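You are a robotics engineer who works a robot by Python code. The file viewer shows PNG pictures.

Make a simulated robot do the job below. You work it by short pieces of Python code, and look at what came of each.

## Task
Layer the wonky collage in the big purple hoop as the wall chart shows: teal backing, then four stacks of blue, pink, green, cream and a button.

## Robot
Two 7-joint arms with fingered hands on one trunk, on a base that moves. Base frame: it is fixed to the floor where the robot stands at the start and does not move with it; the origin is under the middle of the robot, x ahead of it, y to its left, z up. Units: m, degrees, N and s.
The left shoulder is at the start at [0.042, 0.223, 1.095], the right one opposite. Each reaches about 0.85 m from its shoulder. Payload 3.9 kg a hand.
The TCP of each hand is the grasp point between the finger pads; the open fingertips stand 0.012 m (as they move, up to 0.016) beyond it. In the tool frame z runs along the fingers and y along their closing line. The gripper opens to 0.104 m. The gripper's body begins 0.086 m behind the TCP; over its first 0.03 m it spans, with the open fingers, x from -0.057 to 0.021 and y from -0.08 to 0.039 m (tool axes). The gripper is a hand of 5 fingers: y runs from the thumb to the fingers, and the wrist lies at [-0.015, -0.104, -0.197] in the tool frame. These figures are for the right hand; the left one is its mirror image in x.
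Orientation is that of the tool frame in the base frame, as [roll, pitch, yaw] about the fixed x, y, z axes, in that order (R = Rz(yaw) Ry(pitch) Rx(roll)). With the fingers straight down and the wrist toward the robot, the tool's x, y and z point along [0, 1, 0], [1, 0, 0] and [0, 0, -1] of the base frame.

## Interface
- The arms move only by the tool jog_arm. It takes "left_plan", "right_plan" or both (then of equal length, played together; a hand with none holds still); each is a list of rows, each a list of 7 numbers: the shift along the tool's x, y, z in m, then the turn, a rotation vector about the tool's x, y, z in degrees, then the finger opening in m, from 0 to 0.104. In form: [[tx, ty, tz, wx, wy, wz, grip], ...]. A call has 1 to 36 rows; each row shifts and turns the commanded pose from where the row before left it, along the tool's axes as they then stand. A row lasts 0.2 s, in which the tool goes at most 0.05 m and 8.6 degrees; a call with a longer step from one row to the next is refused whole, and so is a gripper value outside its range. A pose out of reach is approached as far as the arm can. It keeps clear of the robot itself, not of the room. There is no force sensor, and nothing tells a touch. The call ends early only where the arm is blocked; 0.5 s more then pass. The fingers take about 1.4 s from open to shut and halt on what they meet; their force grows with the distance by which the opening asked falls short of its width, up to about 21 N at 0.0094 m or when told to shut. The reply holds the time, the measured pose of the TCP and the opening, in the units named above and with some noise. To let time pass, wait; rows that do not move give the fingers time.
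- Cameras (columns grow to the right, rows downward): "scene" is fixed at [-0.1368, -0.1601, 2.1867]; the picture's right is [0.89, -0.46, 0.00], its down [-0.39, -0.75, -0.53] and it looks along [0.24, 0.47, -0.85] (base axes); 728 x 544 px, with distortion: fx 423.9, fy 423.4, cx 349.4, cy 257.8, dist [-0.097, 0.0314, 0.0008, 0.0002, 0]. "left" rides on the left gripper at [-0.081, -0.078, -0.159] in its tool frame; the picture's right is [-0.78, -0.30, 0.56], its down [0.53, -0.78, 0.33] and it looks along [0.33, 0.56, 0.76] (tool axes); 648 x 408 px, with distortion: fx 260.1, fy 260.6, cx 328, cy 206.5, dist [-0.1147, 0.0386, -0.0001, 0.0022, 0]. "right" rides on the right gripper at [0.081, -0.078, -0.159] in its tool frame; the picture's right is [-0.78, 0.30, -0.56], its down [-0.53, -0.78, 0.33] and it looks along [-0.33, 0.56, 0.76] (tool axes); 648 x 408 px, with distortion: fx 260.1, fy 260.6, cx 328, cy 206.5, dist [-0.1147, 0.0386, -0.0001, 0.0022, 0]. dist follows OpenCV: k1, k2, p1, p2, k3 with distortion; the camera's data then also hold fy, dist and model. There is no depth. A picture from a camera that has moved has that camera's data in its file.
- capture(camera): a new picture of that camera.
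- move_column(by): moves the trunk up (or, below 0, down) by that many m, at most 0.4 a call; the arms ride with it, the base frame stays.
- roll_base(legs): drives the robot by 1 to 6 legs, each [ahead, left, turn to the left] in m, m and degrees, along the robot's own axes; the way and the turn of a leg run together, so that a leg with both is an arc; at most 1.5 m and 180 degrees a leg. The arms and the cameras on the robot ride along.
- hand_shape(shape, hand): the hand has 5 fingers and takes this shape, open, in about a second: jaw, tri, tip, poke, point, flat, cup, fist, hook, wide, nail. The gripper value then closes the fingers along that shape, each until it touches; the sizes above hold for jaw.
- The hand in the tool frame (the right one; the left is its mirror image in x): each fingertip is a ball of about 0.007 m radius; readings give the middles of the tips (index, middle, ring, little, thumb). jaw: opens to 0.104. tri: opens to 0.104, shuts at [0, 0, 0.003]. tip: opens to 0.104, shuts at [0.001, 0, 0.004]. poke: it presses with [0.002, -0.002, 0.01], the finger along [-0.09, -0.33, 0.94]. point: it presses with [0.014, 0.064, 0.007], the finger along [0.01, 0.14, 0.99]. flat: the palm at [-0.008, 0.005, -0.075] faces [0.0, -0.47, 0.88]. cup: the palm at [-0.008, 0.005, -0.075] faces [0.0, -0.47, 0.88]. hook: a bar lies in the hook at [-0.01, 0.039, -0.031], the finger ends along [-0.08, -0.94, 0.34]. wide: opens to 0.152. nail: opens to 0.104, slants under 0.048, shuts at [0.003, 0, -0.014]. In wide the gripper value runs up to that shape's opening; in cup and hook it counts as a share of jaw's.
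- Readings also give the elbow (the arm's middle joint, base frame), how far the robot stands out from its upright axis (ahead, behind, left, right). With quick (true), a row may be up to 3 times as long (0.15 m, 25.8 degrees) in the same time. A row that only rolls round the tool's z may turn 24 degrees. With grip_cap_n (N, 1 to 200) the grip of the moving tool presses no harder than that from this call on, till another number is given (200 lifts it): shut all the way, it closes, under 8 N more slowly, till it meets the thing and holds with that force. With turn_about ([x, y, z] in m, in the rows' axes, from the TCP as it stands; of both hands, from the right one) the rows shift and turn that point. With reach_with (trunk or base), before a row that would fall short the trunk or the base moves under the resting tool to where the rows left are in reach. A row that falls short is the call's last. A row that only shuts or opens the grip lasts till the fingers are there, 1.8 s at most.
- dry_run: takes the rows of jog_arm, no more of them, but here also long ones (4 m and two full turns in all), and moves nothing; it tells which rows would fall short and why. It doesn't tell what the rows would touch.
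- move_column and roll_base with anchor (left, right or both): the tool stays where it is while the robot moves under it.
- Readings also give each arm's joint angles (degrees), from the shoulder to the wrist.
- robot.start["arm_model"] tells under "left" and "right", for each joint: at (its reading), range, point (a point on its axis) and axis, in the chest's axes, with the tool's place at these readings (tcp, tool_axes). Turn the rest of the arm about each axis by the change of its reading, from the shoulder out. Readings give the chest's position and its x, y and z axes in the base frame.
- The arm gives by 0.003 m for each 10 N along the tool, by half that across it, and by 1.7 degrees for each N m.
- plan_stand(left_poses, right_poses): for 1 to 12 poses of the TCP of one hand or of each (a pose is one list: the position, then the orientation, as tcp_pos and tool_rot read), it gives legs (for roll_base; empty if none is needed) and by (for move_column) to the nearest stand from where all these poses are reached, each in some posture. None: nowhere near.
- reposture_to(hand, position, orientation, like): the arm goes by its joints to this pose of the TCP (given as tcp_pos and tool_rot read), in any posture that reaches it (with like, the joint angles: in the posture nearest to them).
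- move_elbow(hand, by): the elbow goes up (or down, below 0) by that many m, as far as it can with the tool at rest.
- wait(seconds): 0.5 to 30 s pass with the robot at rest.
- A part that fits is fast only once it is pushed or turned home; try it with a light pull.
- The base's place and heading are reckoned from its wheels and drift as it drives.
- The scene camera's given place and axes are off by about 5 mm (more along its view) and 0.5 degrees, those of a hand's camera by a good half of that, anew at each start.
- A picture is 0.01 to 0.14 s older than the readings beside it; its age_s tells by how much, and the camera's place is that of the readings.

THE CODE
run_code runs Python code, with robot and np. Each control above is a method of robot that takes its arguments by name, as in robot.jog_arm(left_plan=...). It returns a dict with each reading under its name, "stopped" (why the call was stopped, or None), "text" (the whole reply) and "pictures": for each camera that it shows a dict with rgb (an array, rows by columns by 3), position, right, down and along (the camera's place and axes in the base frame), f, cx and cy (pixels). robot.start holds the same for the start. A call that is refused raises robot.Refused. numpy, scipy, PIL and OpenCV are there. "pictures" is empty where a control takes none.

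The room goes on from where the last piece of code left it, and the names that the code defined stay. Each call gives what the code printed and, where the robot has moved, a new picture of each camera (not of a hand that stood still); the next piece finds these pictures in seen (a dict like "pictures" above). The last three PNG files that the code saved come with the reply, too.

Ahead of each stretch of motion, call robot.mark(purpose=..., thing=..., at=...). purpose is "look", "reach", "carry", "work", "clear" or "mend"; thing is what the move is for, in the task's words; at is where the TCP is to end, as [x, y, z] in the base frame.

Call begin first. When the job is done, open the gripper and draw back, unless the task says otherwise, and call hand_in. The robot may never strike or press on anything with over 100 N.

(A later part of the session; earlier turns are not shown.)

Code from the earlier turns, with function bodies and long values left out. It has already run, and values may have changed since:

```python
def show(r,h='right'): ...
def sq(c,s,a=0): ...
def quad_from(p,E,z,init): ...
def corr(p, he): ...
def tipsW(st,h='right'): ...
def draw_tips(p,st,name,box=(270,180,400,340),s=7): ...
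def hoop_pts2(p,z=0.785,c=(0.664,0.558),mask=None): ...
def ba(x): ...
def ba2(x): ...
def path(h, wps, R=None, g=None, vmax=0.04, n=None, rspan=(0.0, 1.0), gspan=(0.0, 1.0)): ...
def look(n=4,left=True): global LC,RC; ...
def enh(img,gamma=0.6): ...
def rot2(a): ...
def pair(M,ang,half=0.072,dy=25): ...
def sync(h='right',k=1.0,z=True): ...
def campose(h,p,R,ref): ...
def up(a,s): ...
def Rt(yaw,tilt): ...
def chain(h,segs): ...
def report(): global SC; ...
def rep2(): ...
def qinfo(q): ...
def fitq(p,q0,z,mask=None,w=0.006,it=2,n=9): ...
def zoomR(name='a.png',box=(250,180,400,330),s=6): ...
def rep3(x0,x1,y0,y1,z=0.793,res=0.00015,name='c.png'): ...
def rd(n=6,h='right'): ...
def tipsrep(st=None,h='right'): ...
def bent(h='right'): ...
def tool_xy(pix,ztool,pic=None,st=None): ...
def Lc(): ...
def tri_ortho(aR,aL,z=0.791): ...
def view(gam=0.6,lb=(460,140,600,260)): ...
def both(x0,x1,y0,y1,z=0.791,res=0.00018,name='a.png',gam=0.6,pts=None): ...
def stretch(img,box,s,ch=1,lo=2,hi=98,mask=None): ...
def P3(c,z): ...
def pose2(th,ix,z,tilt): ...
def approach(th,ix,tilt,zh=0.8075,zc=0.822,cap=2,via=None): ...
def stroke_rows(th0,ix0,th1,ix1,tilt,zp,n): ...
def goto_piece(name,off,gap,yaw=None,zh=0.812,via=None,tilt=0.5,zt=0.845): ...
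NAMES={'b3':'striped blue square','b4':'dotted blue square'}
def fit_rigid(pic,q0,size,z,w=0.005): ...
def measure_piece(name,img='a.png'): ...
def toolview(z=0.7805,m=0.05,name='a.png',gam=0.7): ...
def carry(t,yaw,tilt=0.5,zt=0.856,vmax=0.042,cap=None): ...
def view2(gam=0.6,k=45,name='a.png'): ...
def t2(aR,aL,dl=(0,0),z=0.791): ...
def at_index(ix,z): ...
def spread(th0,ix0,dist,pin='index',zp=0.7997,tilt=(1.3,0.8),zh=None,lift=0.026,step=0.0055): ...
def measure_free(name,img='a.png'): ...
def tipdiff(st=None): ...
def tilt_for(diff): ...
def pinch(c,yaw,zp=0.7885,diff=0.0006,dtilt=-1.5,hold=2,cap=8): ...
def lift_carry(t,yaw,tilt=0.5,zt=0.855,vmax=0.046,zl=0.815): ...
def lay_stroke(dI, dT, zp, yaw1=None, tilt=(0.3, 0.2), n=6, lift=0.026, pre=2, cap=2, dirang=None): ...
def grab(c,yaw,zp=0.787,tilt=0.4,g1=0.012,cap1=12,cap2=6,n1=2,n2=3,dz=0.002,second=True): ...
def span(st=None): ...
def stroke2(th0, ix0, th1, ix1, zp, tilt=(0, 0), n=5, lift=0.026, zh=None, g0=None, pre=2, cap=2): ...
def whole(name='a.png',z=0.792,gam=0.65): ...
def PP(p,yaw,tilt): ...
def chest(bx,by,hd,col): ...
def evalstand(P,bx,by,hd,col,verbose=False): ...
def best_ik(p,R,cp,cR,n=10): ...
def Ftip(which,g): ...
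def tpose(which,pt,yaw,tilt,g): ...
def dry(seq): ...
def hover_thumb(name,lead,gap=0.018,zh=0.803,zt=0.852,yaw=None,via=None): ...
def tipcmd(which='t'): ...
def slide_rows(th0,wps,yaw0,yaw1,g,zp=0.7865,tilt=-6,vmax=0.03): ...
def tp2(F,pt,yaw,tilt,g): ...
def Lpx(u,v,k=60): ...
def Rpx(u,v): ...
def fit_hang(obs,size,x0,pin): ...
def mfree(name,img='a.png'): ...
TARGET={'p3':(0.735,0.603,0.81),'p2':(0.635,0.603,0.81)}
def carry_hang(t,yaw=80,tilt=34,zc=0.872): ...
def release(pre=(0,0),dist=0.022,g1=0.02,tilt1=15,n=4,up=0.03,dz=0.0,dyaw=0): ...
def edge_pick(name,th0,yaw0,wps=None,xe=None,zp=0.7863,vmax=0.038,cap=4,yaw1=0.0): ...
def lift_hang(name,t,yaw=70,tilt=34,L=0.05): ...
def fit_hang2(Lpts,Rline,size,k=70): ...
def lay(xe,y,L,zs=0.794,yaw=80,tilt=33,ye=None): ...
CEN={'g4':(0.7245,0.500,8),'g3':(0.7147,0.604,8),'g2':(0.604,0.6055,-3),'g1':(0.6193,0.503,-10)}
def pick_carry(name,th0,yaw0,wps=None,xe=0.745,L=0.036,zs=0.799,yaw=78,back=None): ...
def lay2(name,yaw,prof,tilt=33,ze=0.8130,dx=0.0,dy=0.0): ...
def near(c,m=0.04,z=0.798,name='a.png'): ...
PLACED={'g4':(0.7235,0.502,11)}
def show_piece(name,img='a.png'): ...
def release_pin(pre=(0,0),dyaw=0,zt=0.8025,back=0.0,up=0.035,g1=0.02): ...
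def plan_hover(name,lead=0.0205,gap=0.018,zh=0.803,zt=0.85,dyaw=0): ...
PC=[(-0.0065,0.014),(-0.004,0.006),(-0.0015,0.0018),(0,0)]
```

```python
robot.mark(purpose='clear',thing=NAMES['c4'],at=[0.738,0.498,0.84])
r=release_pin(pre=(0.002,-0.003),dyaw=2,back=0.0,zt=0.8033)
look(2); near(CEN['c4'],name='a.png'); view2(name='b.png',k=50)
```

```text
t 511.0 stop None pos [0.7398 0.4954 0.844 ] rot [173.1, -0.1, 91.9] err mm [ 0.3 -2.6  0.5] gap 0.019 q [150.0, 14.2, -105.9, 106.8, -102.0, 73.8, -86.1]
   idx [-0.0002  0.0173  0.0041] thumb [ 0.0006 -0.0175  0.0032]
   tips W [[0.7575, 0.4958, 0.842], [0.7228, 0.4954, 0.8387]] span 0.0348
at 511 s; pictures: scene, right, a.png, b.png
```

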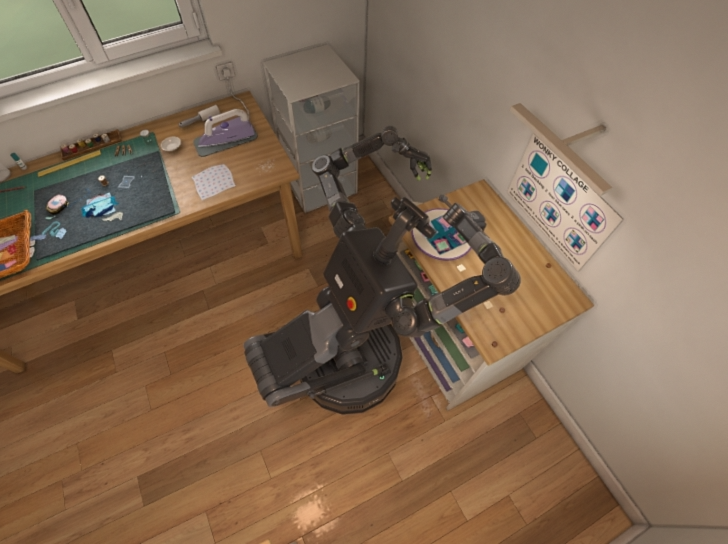

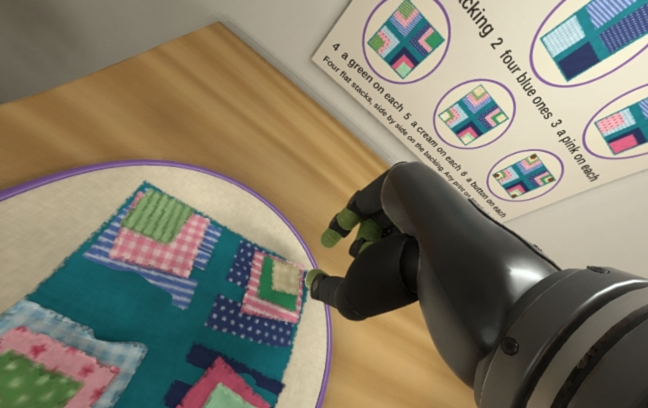

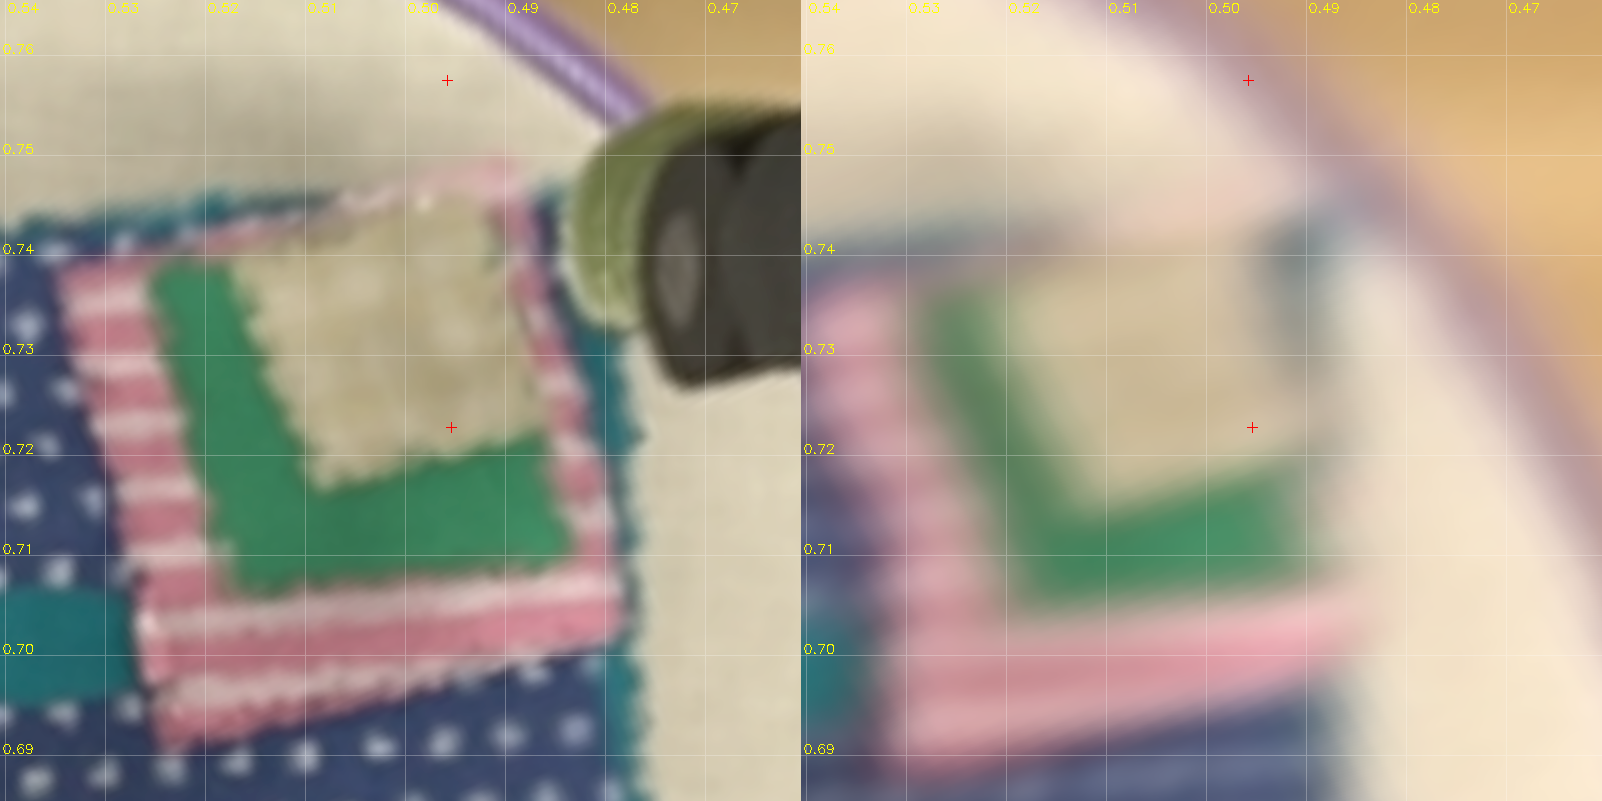

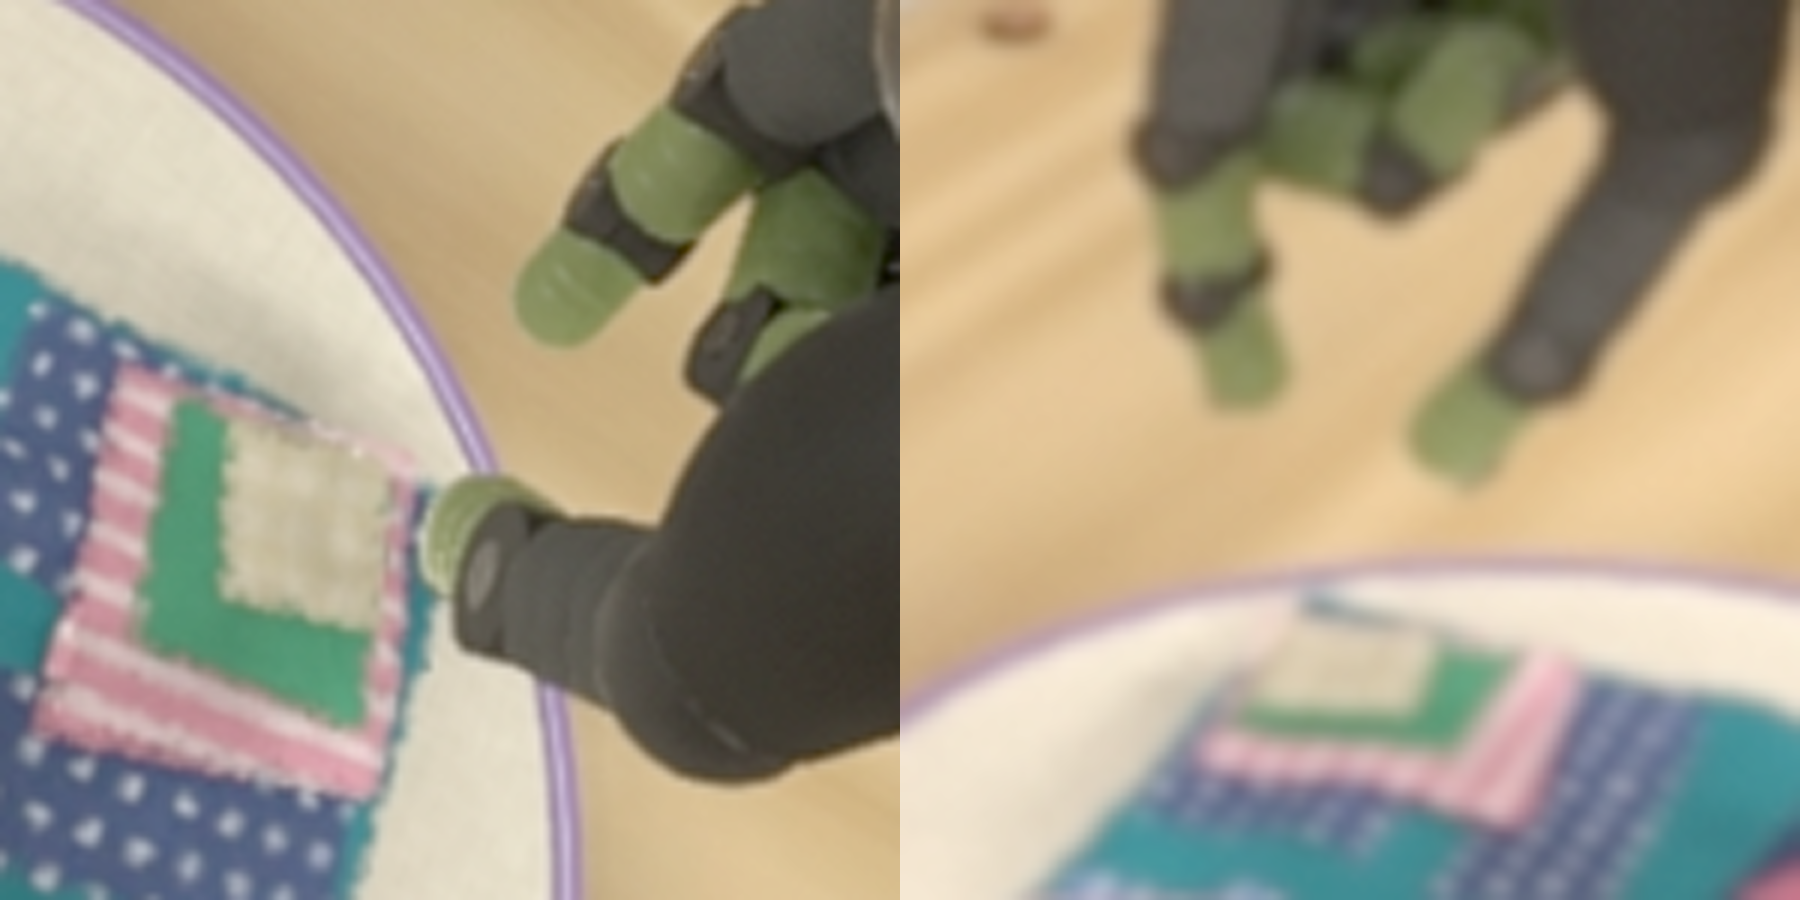

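```python
PLACED['c4']=(0.731,0.501,13) if isinstance(PLACED,dict) else None
print(PLACED)
r=hover_thumb('c3',0.020,zt=0.85); show_piece('c3')
```

```text
{'g4': (0.7235, 0.502, 11), 'g3': (0.72, 0.607, 8), 'g2': (0.607, 0.6025, -11), 'g1': (0.623, 0.502, -10), 'c4': (0.731, 0.501, 13)}
t 514.5 stop None pos [0.6343 0.1994 0.8093] rot [175.0, 0.0, -3.0] err mm [-0.1  1.1  1.7] gap 0.0157 q [159.0, 35.9, -126.3, 120.5, -73.7, 108.8, -19.6]
   idx [0.0015 0.0161 0.0038] thumb [ 0.0003 -0.017   0.0026]
   tips W [[0.6349, 0.183, 0.8069], [0.6355, 0.2161, 0.8052]] span 0.0331
at 515 s; pictures: scene, right, a.png
```

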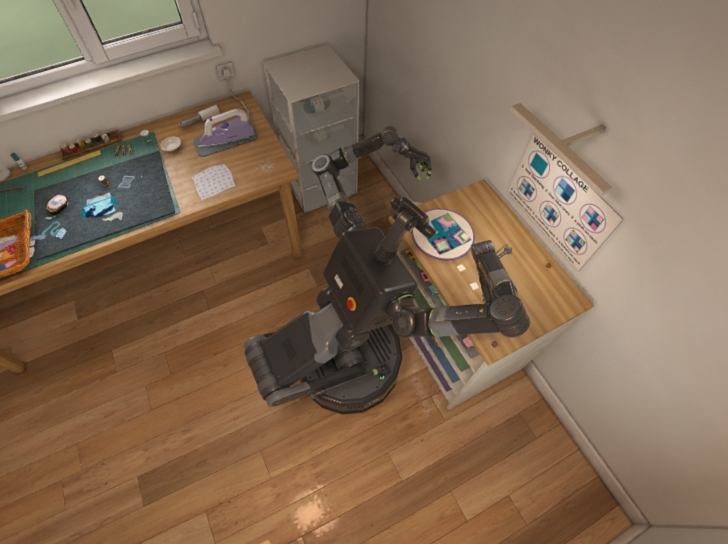

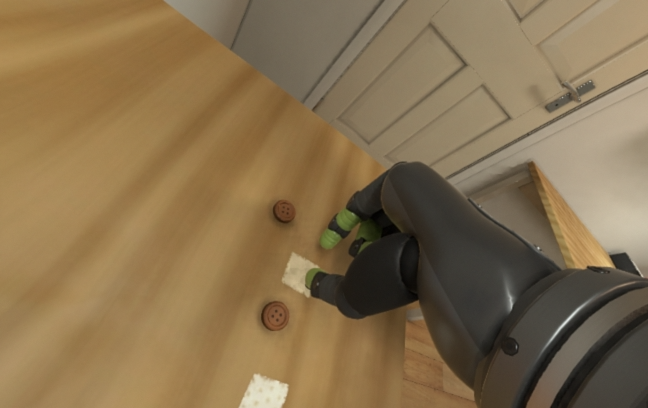

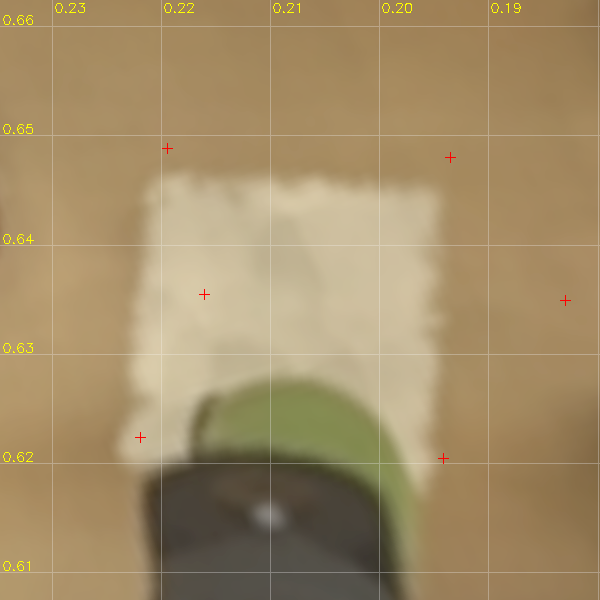

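```python
TARGET['c3']=(0.7195,0.6055,0.815)
r=pick_carry('c3',(0.633,0.2148),-3,wps=[(0.632,0.17),(0.640,0.125),(0.690,0.075)],xe=0.725,L=0.026,zs=0.799,yaw=86,back=0.012)
```

```text
t 520.8 stop None pos [0.7244 0.0062 0.7858] rot [-135.1, 0.1, 0.0] err mm [-0.6 -1.8 -1.7] gap 0.0002 q [141.5, 71.3, -112.0, 77.0, -74.5, 96.9, -84.4]
   idx [0.0023 0.0046 0.0039] thumb [ 0.     -0.0086  0.0047]
   tips W [[0.7267, 0.0057, 0.7798], [0.7244, 0.0156, 0.7885]] span 0.0134
t 526.6 stop None pos [0.7078 0.6067 0.8405] rot [-146.0, -0.2, 86.1] err mm [0.3 1.2 1.5] gap 0.0002 q [135.9, -10.0, -94.4, 56.2, -69.3, 94.3, -109.7]
   idx [0.0009 0.0029 0.0044] thumb [-0.0016 -0.0089  0.0038]
   tips W [[0.7078, 0.6076, 0.8352], [0.6982, 0.6057, 0.8423]] span 0.0121
at 527 s; pictures: scene, right, b.png, a.png
```

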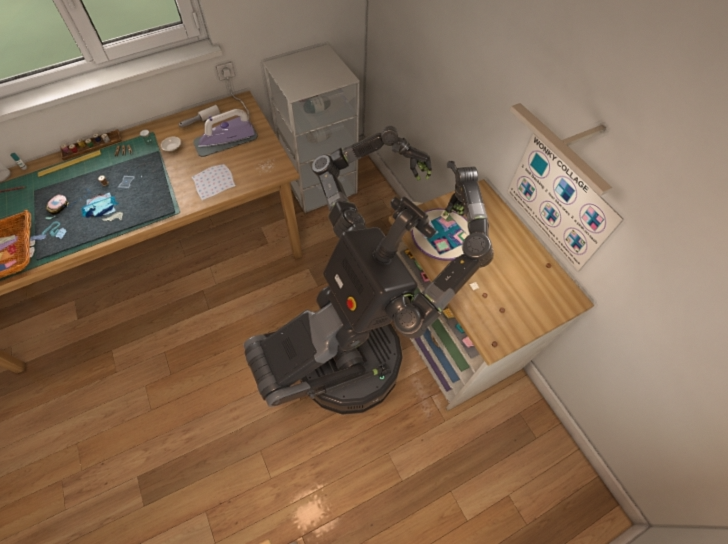

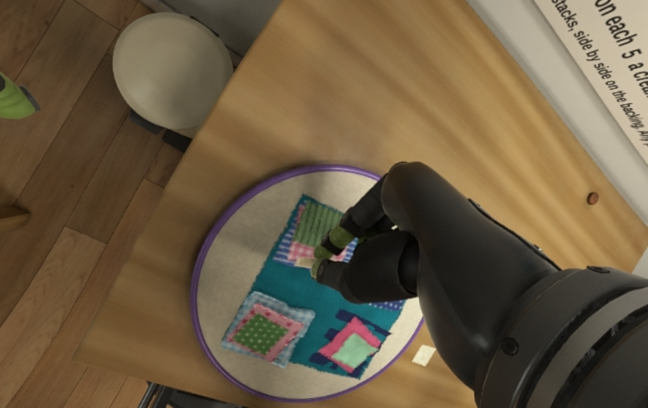

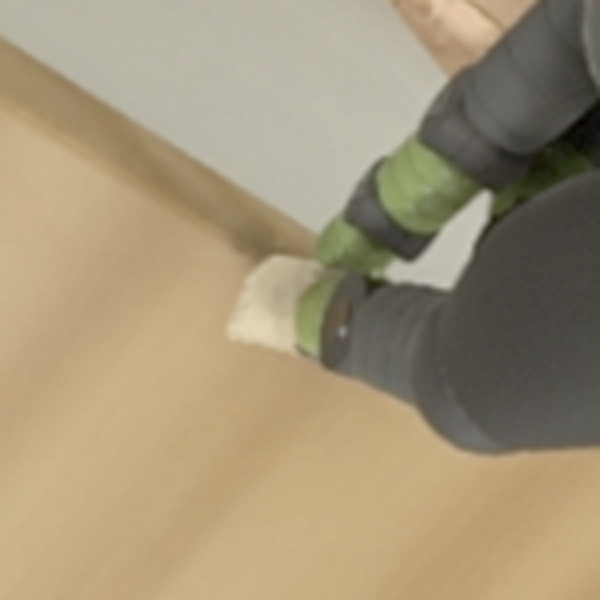

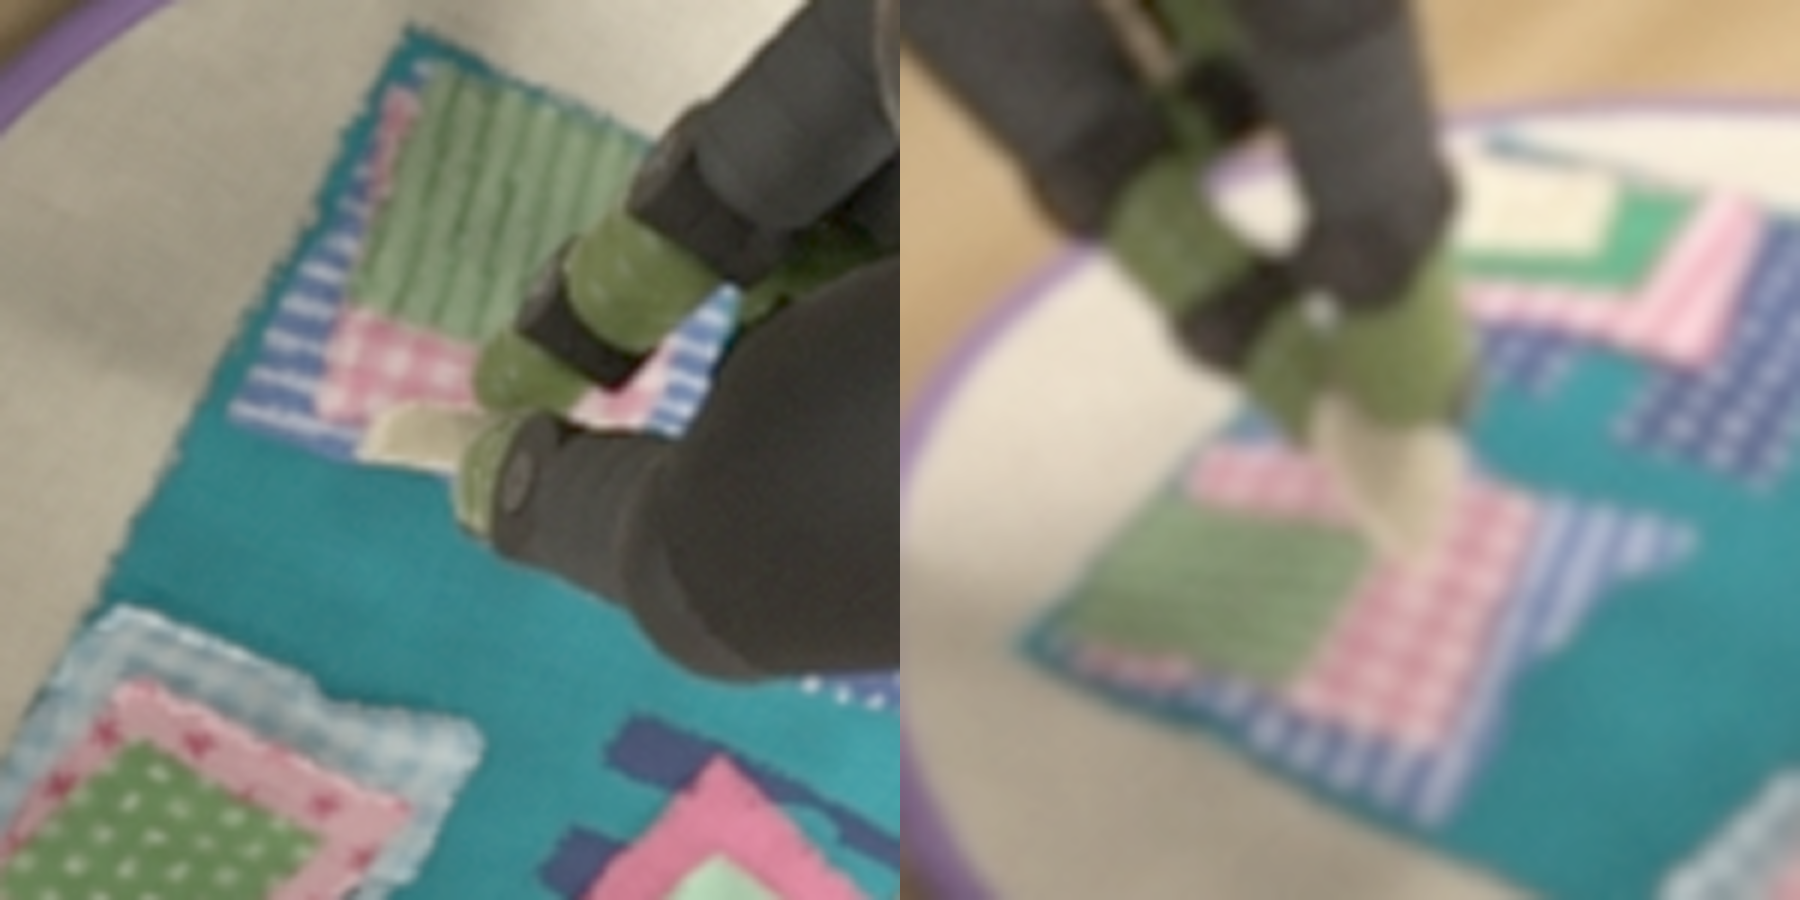

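```python
PC2=[(-0.009,0.015),(-0.0055,0.007),(-0.002,0.002),(0,0)]
r=lay2('c3',86,PC2,ze=0.8150,dx=0.0005,dy=0.0)
look(2); near(CEN['c3'],name='a.png'); view2(name='b.png',k=60)
```

```text
t 530.6 stop None pos [0.7212 0.6056 0.8145] rot [-147.1, -0.2, 86.1] err mm [ 1.2  0.1 -0.5] gap 0.0002 q [133.5, -9.8, -96.1, 56.6, -71.6, 91.7, -110.3]
   idx [0.0009 0.0029 0.0044] thumb [-0.0016 -0.0089  0.0038]
   tips W [[0.7213, 0.6065, 0.8092], [0.7116, 0.6046, 0.8161]] span 0.0121
at 531 s; pictures: scene, right, a.png, b.png
```

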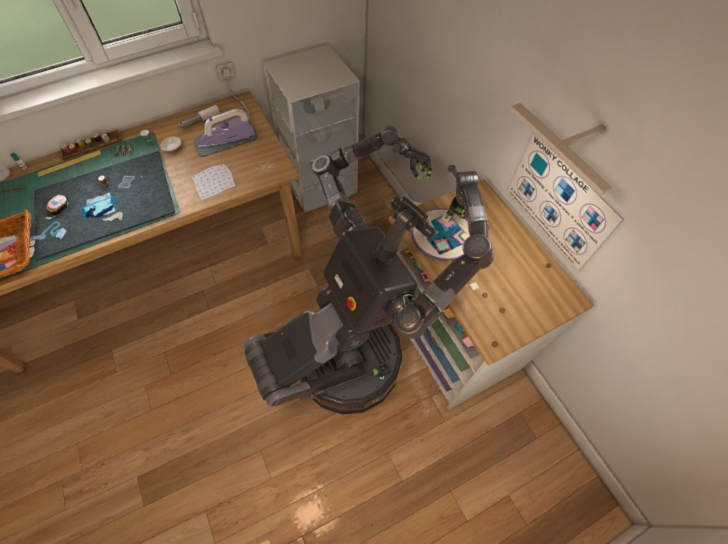

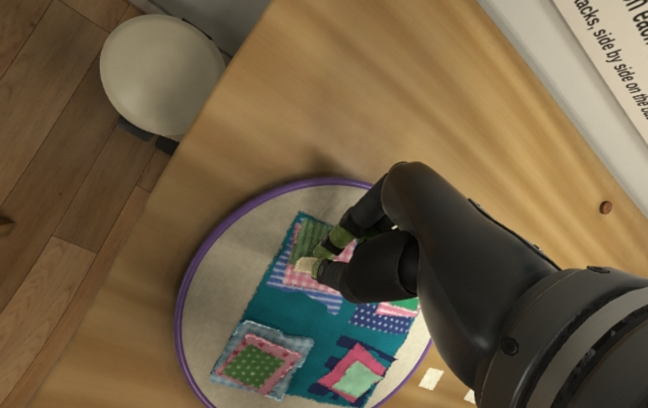

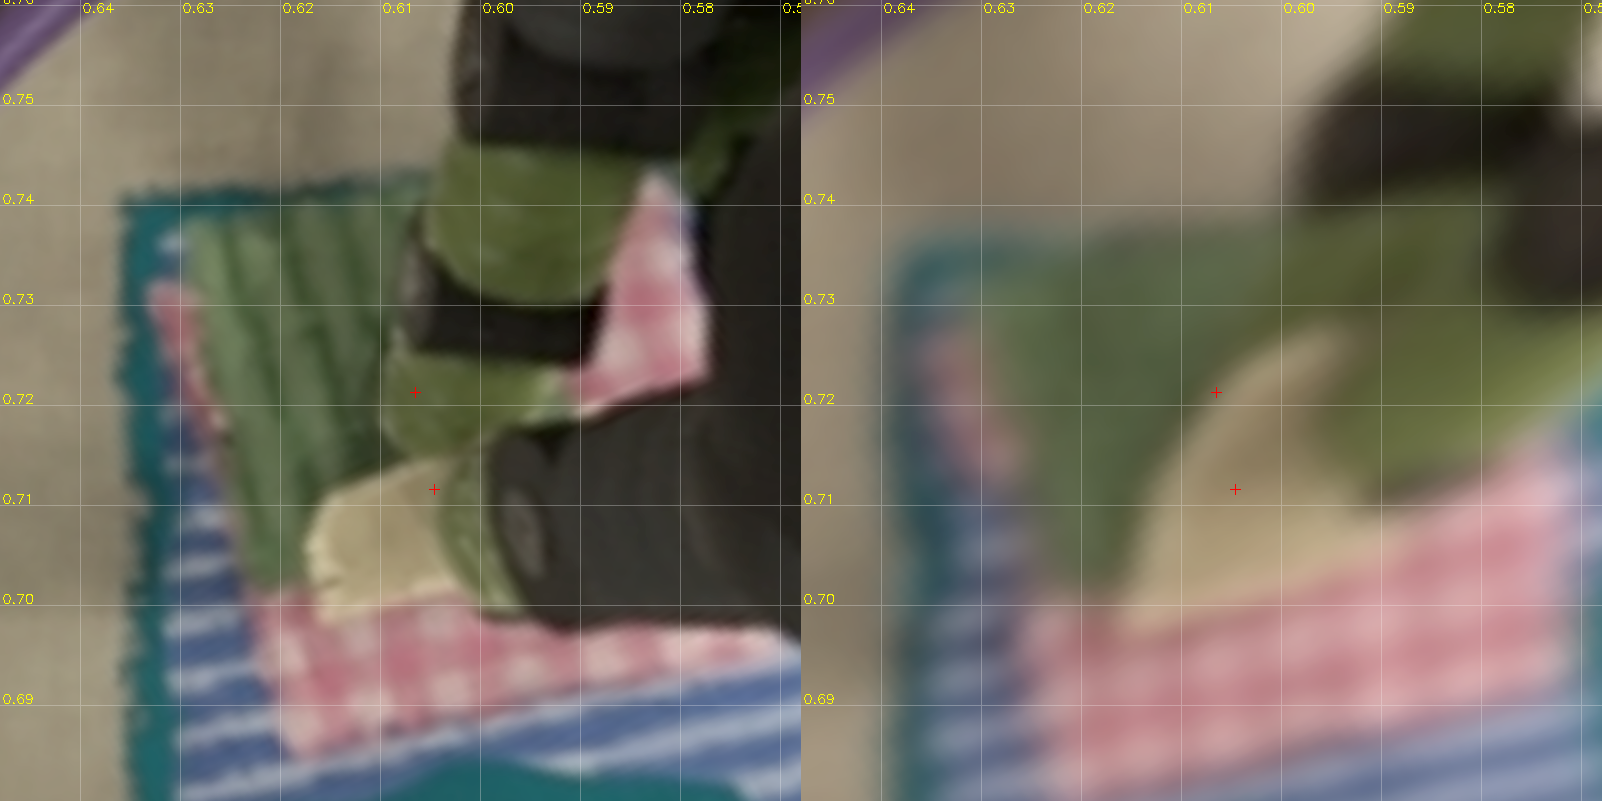

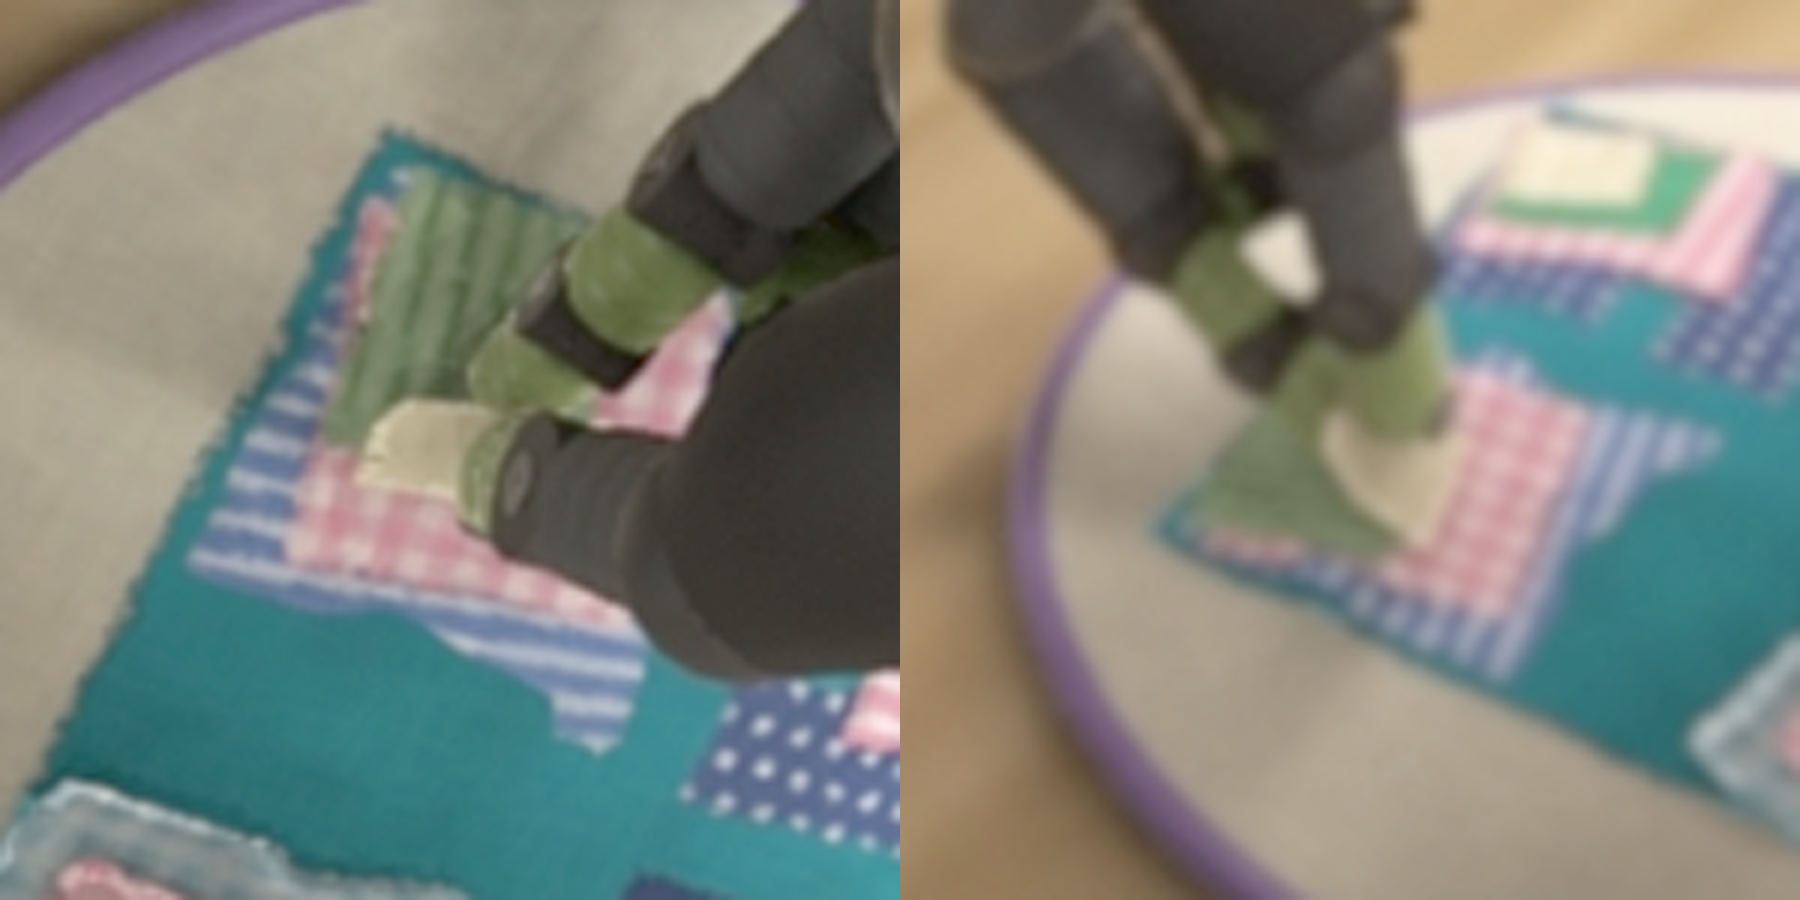

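```python
robot.mark(purpose='clear',thing=NAMES['c3'],at=[0.738,0.607,0.84])
r=release_pin(pre=(0.007,0.0012),dyaw=-7,back=0.0,zt=0.8033)
look(2); near(CEN['c3'],name='a.png')
```

```text
t 533.8 stop None pos [0.7357 0.6032 0.8449] rot [173.1, 0.2, 78.9] err mm [-0.2 -0.5  1.4] gap 0.0186 q [137.1, -8.1, -92.1, 83.5, -108.4, 96.1, -79.8]
   idx [-0.0001  0.0161  0.0043] thumb [ 0.0004 -0.0178  0.0034]
   tips W [[0.7519, 0.5999, 0.8426], [0.7188, 0.6069, 0.8394]] span 0.0339
at 534 s; pictures: scene, right, a.png
```

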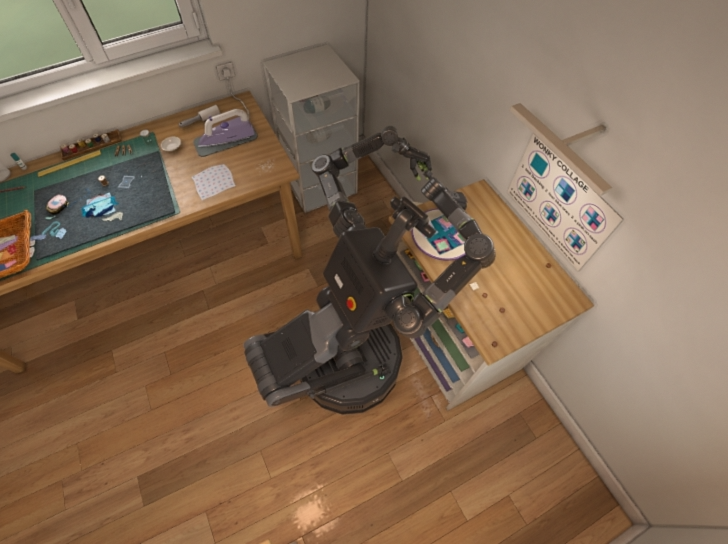

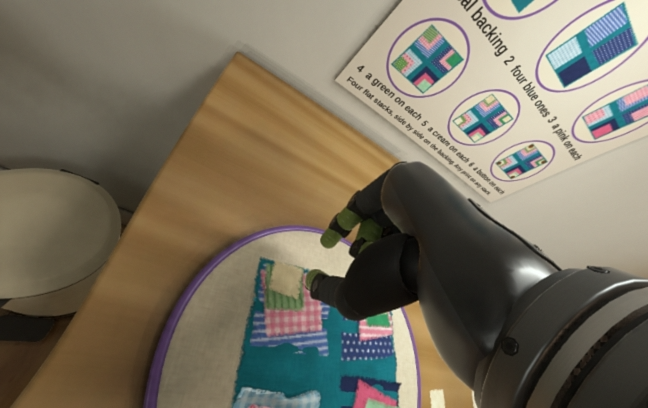

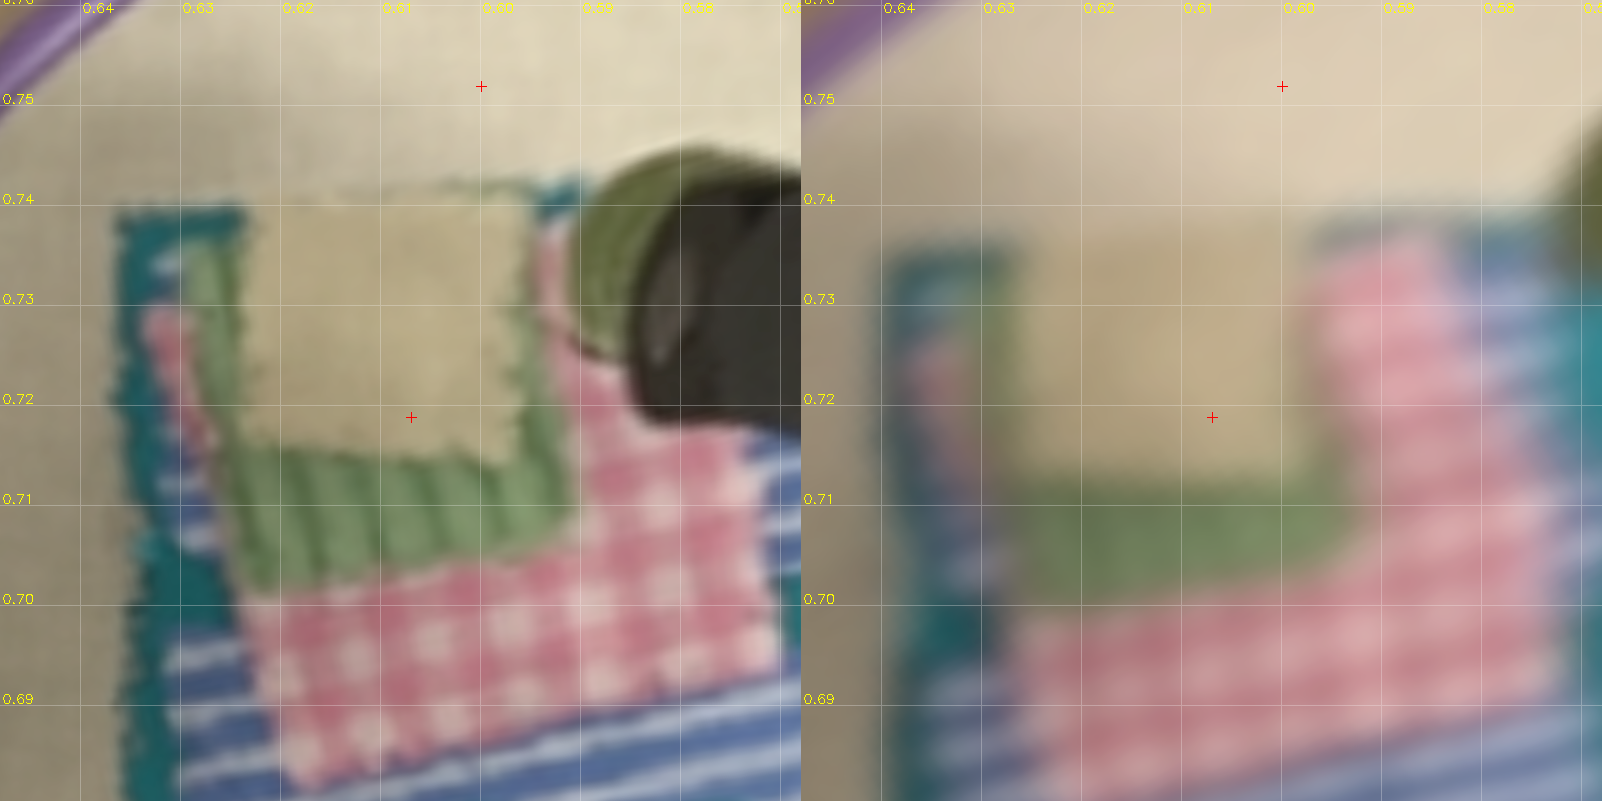

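```python
PLACED['c3']=(0.7268,0.6108,0)
r=hover_thumb('c2',0.020,zt=0.85); show_piece('c2')
```

```text
t 536.9 stop None pos [0.6349 0.2862 0.8079] rot [175.2, 0.2, -5.9] err mm [ 0.1 -1.3  0.3] gap 0.0195 q [153.0, 21.9, -118.6, 112.7, -64.3, 109.4, -9.3]
   idx [-0.0001  0.0161  0.0043] thumb [ 0.0004 -0.0167  0.003 ]
   tips W [[0.6331, 0.2699, 0.805], [0.637, 0.3025, 0.8035]] span 0.0328
at 537 s; pictures: scene, right, a.png
```

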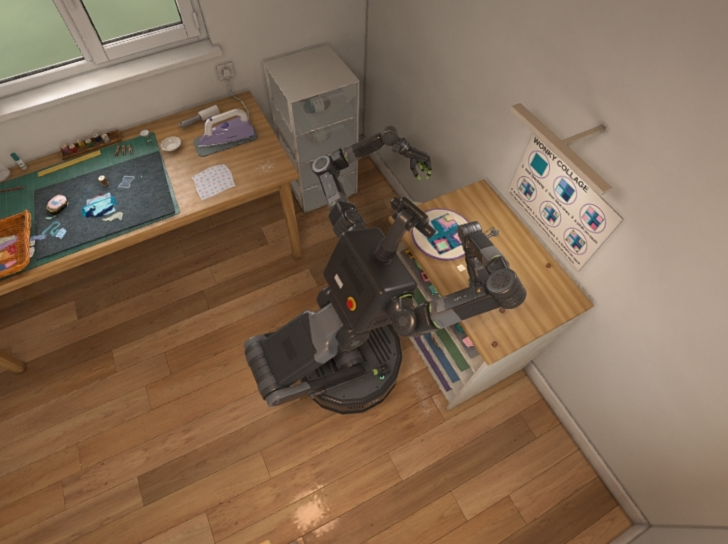

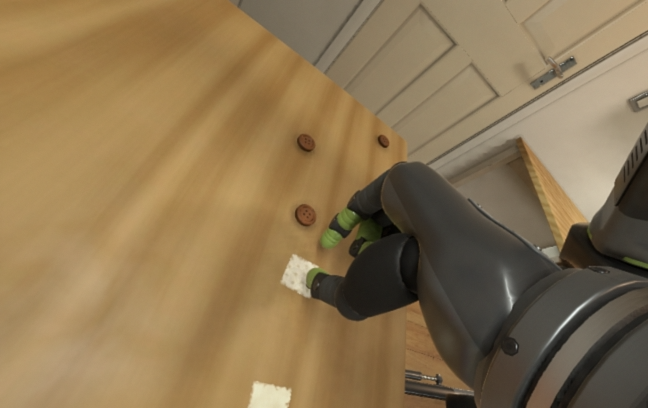

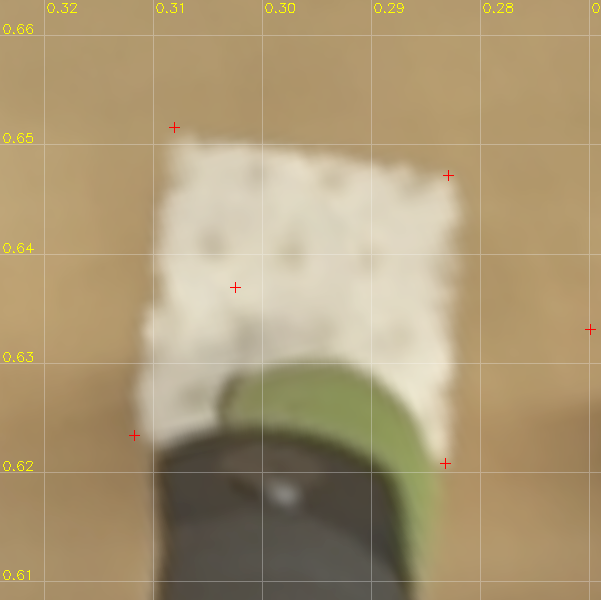

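```python
TARGET['c2']=(0.604,0.601,0.815)
r=pick_carry('c2',(0.636,0.3025),-5,wps=[(0.675,0.305),(0.71,0.283),(0.725,0.22)],xe=0.725,L=0.026,zs=0.799,yaw=73,back=0.010)
```

```text
t 544.2 stop None pos [0.7234 0.0091 0.7876] rot [-135.4, -0.1, -0.2] err mm [-1.6  1.1  0.1] gap 0.0 q [143.7, 71.4, -114.1, 78.2, -74.1, 96.3, -83.6]
   idx [0.0004 0.0061 0.0055] thumb [-0.0002 -0.0061  0.0056]
   tips W [[0.7238, 0.0086, 0.7794], [0.7232, 0.0174, 0.7879]] span 0.0122
t 549.7 stop None pos [0.5955 0.6005 0.8374] rot [-146.2, -0.2, 73.1] err mm [ 1.5 -0.5 -1.6] gap 0.0 q [142.6, -2.2, -93.4, 87.3, -63.2, 87.7, -75.0]
   idx [0.0004 0.0061 0.0055] thumb [-0.0018 -0.0064  0.004 ]
   tips W [[0.5975, 0.6003, 0.8294], [0.5878, 0.601, 0.8376]] span 0.0128
at 550 s; pictures: scene, right, b.png, a.png
```

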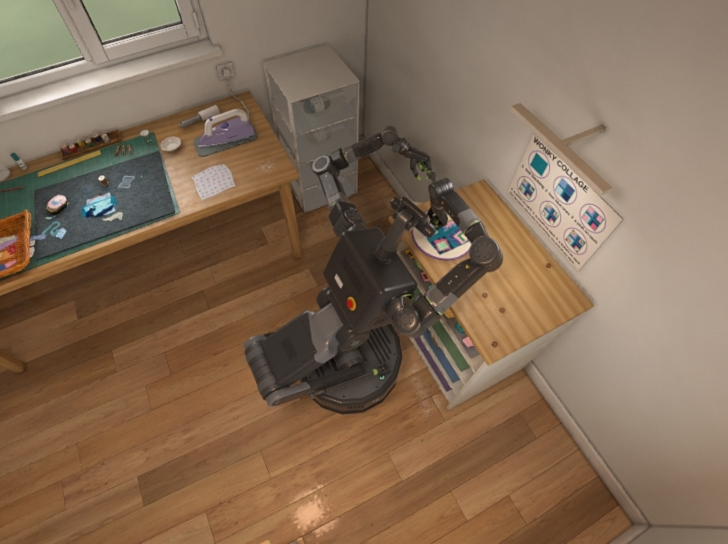

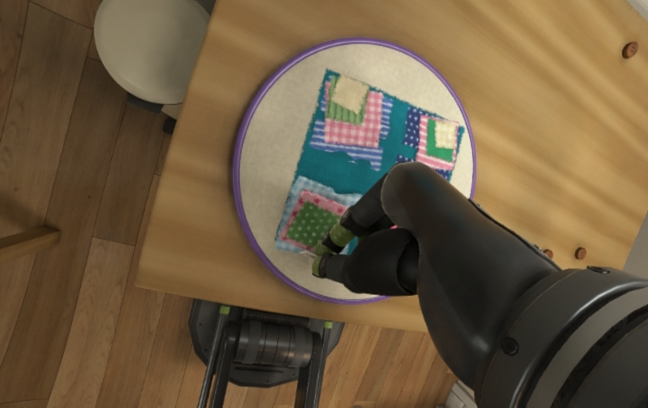

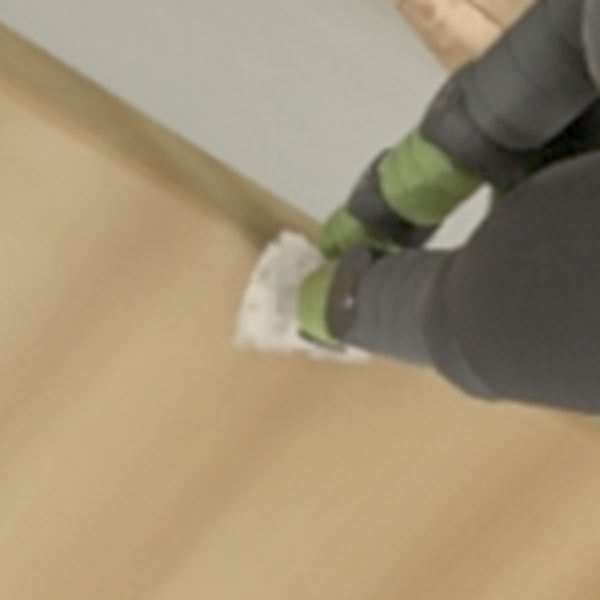

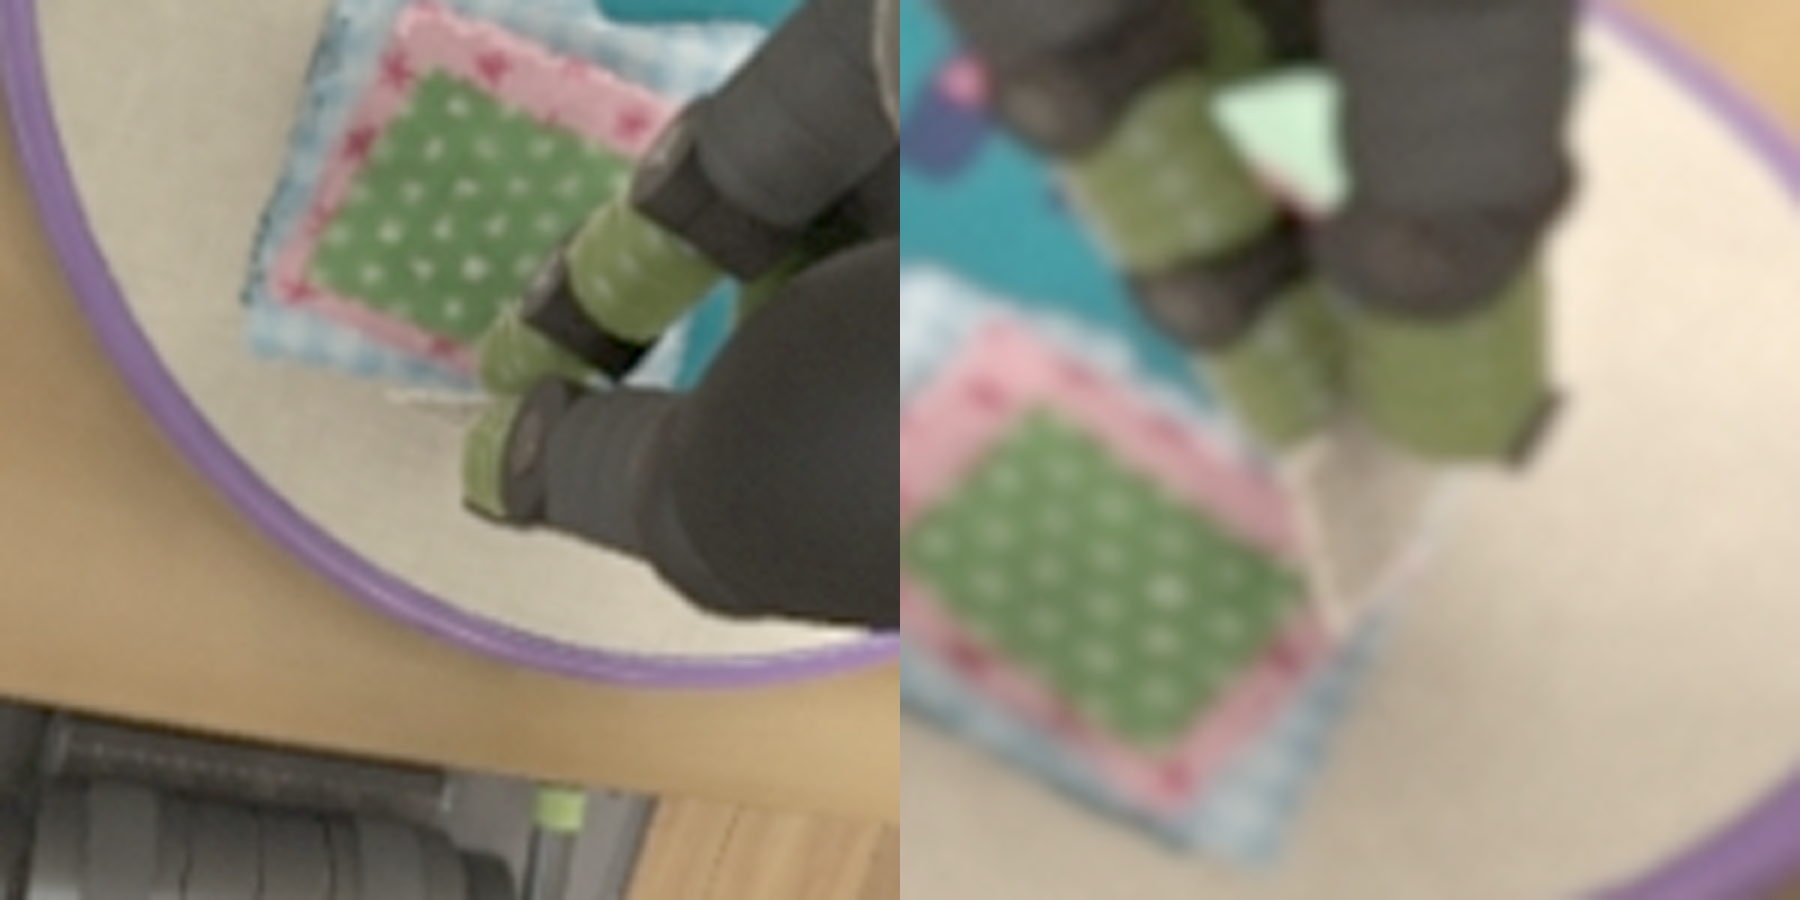

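```python
PC3=[(-0.012,0.014),(-0.0085,0.0075),(-0.003,0.0025),(0,0)]
r=lay2('c2',73,PC3,ze=0.8152,dx=0.0005,dy=0.0)
look(2); near(CEN['c2'],name='a.png'); view2(name='b.png',k=60)
```

```text
t 554.5 stop None pos [0.6039 0.6037 0.8167] rot [-146.9, 0.0, 73.0] err mm [-0.6  2.7  1.5] gap 0.0 q [138.0, -2.6, -92.4, 87.2, -68.3, 88.8, -74.1]
   idx [0.0004 0.0061 0.0055] thumb [-0.0018 -0.0064  0.004 ]
   tips W [[0.606, 0.6035, 0.8088], [0.5962, 0.6042, 0.8168]] span 0.0128
at 555 s; pictures: scene, right, a.png, b.png
```

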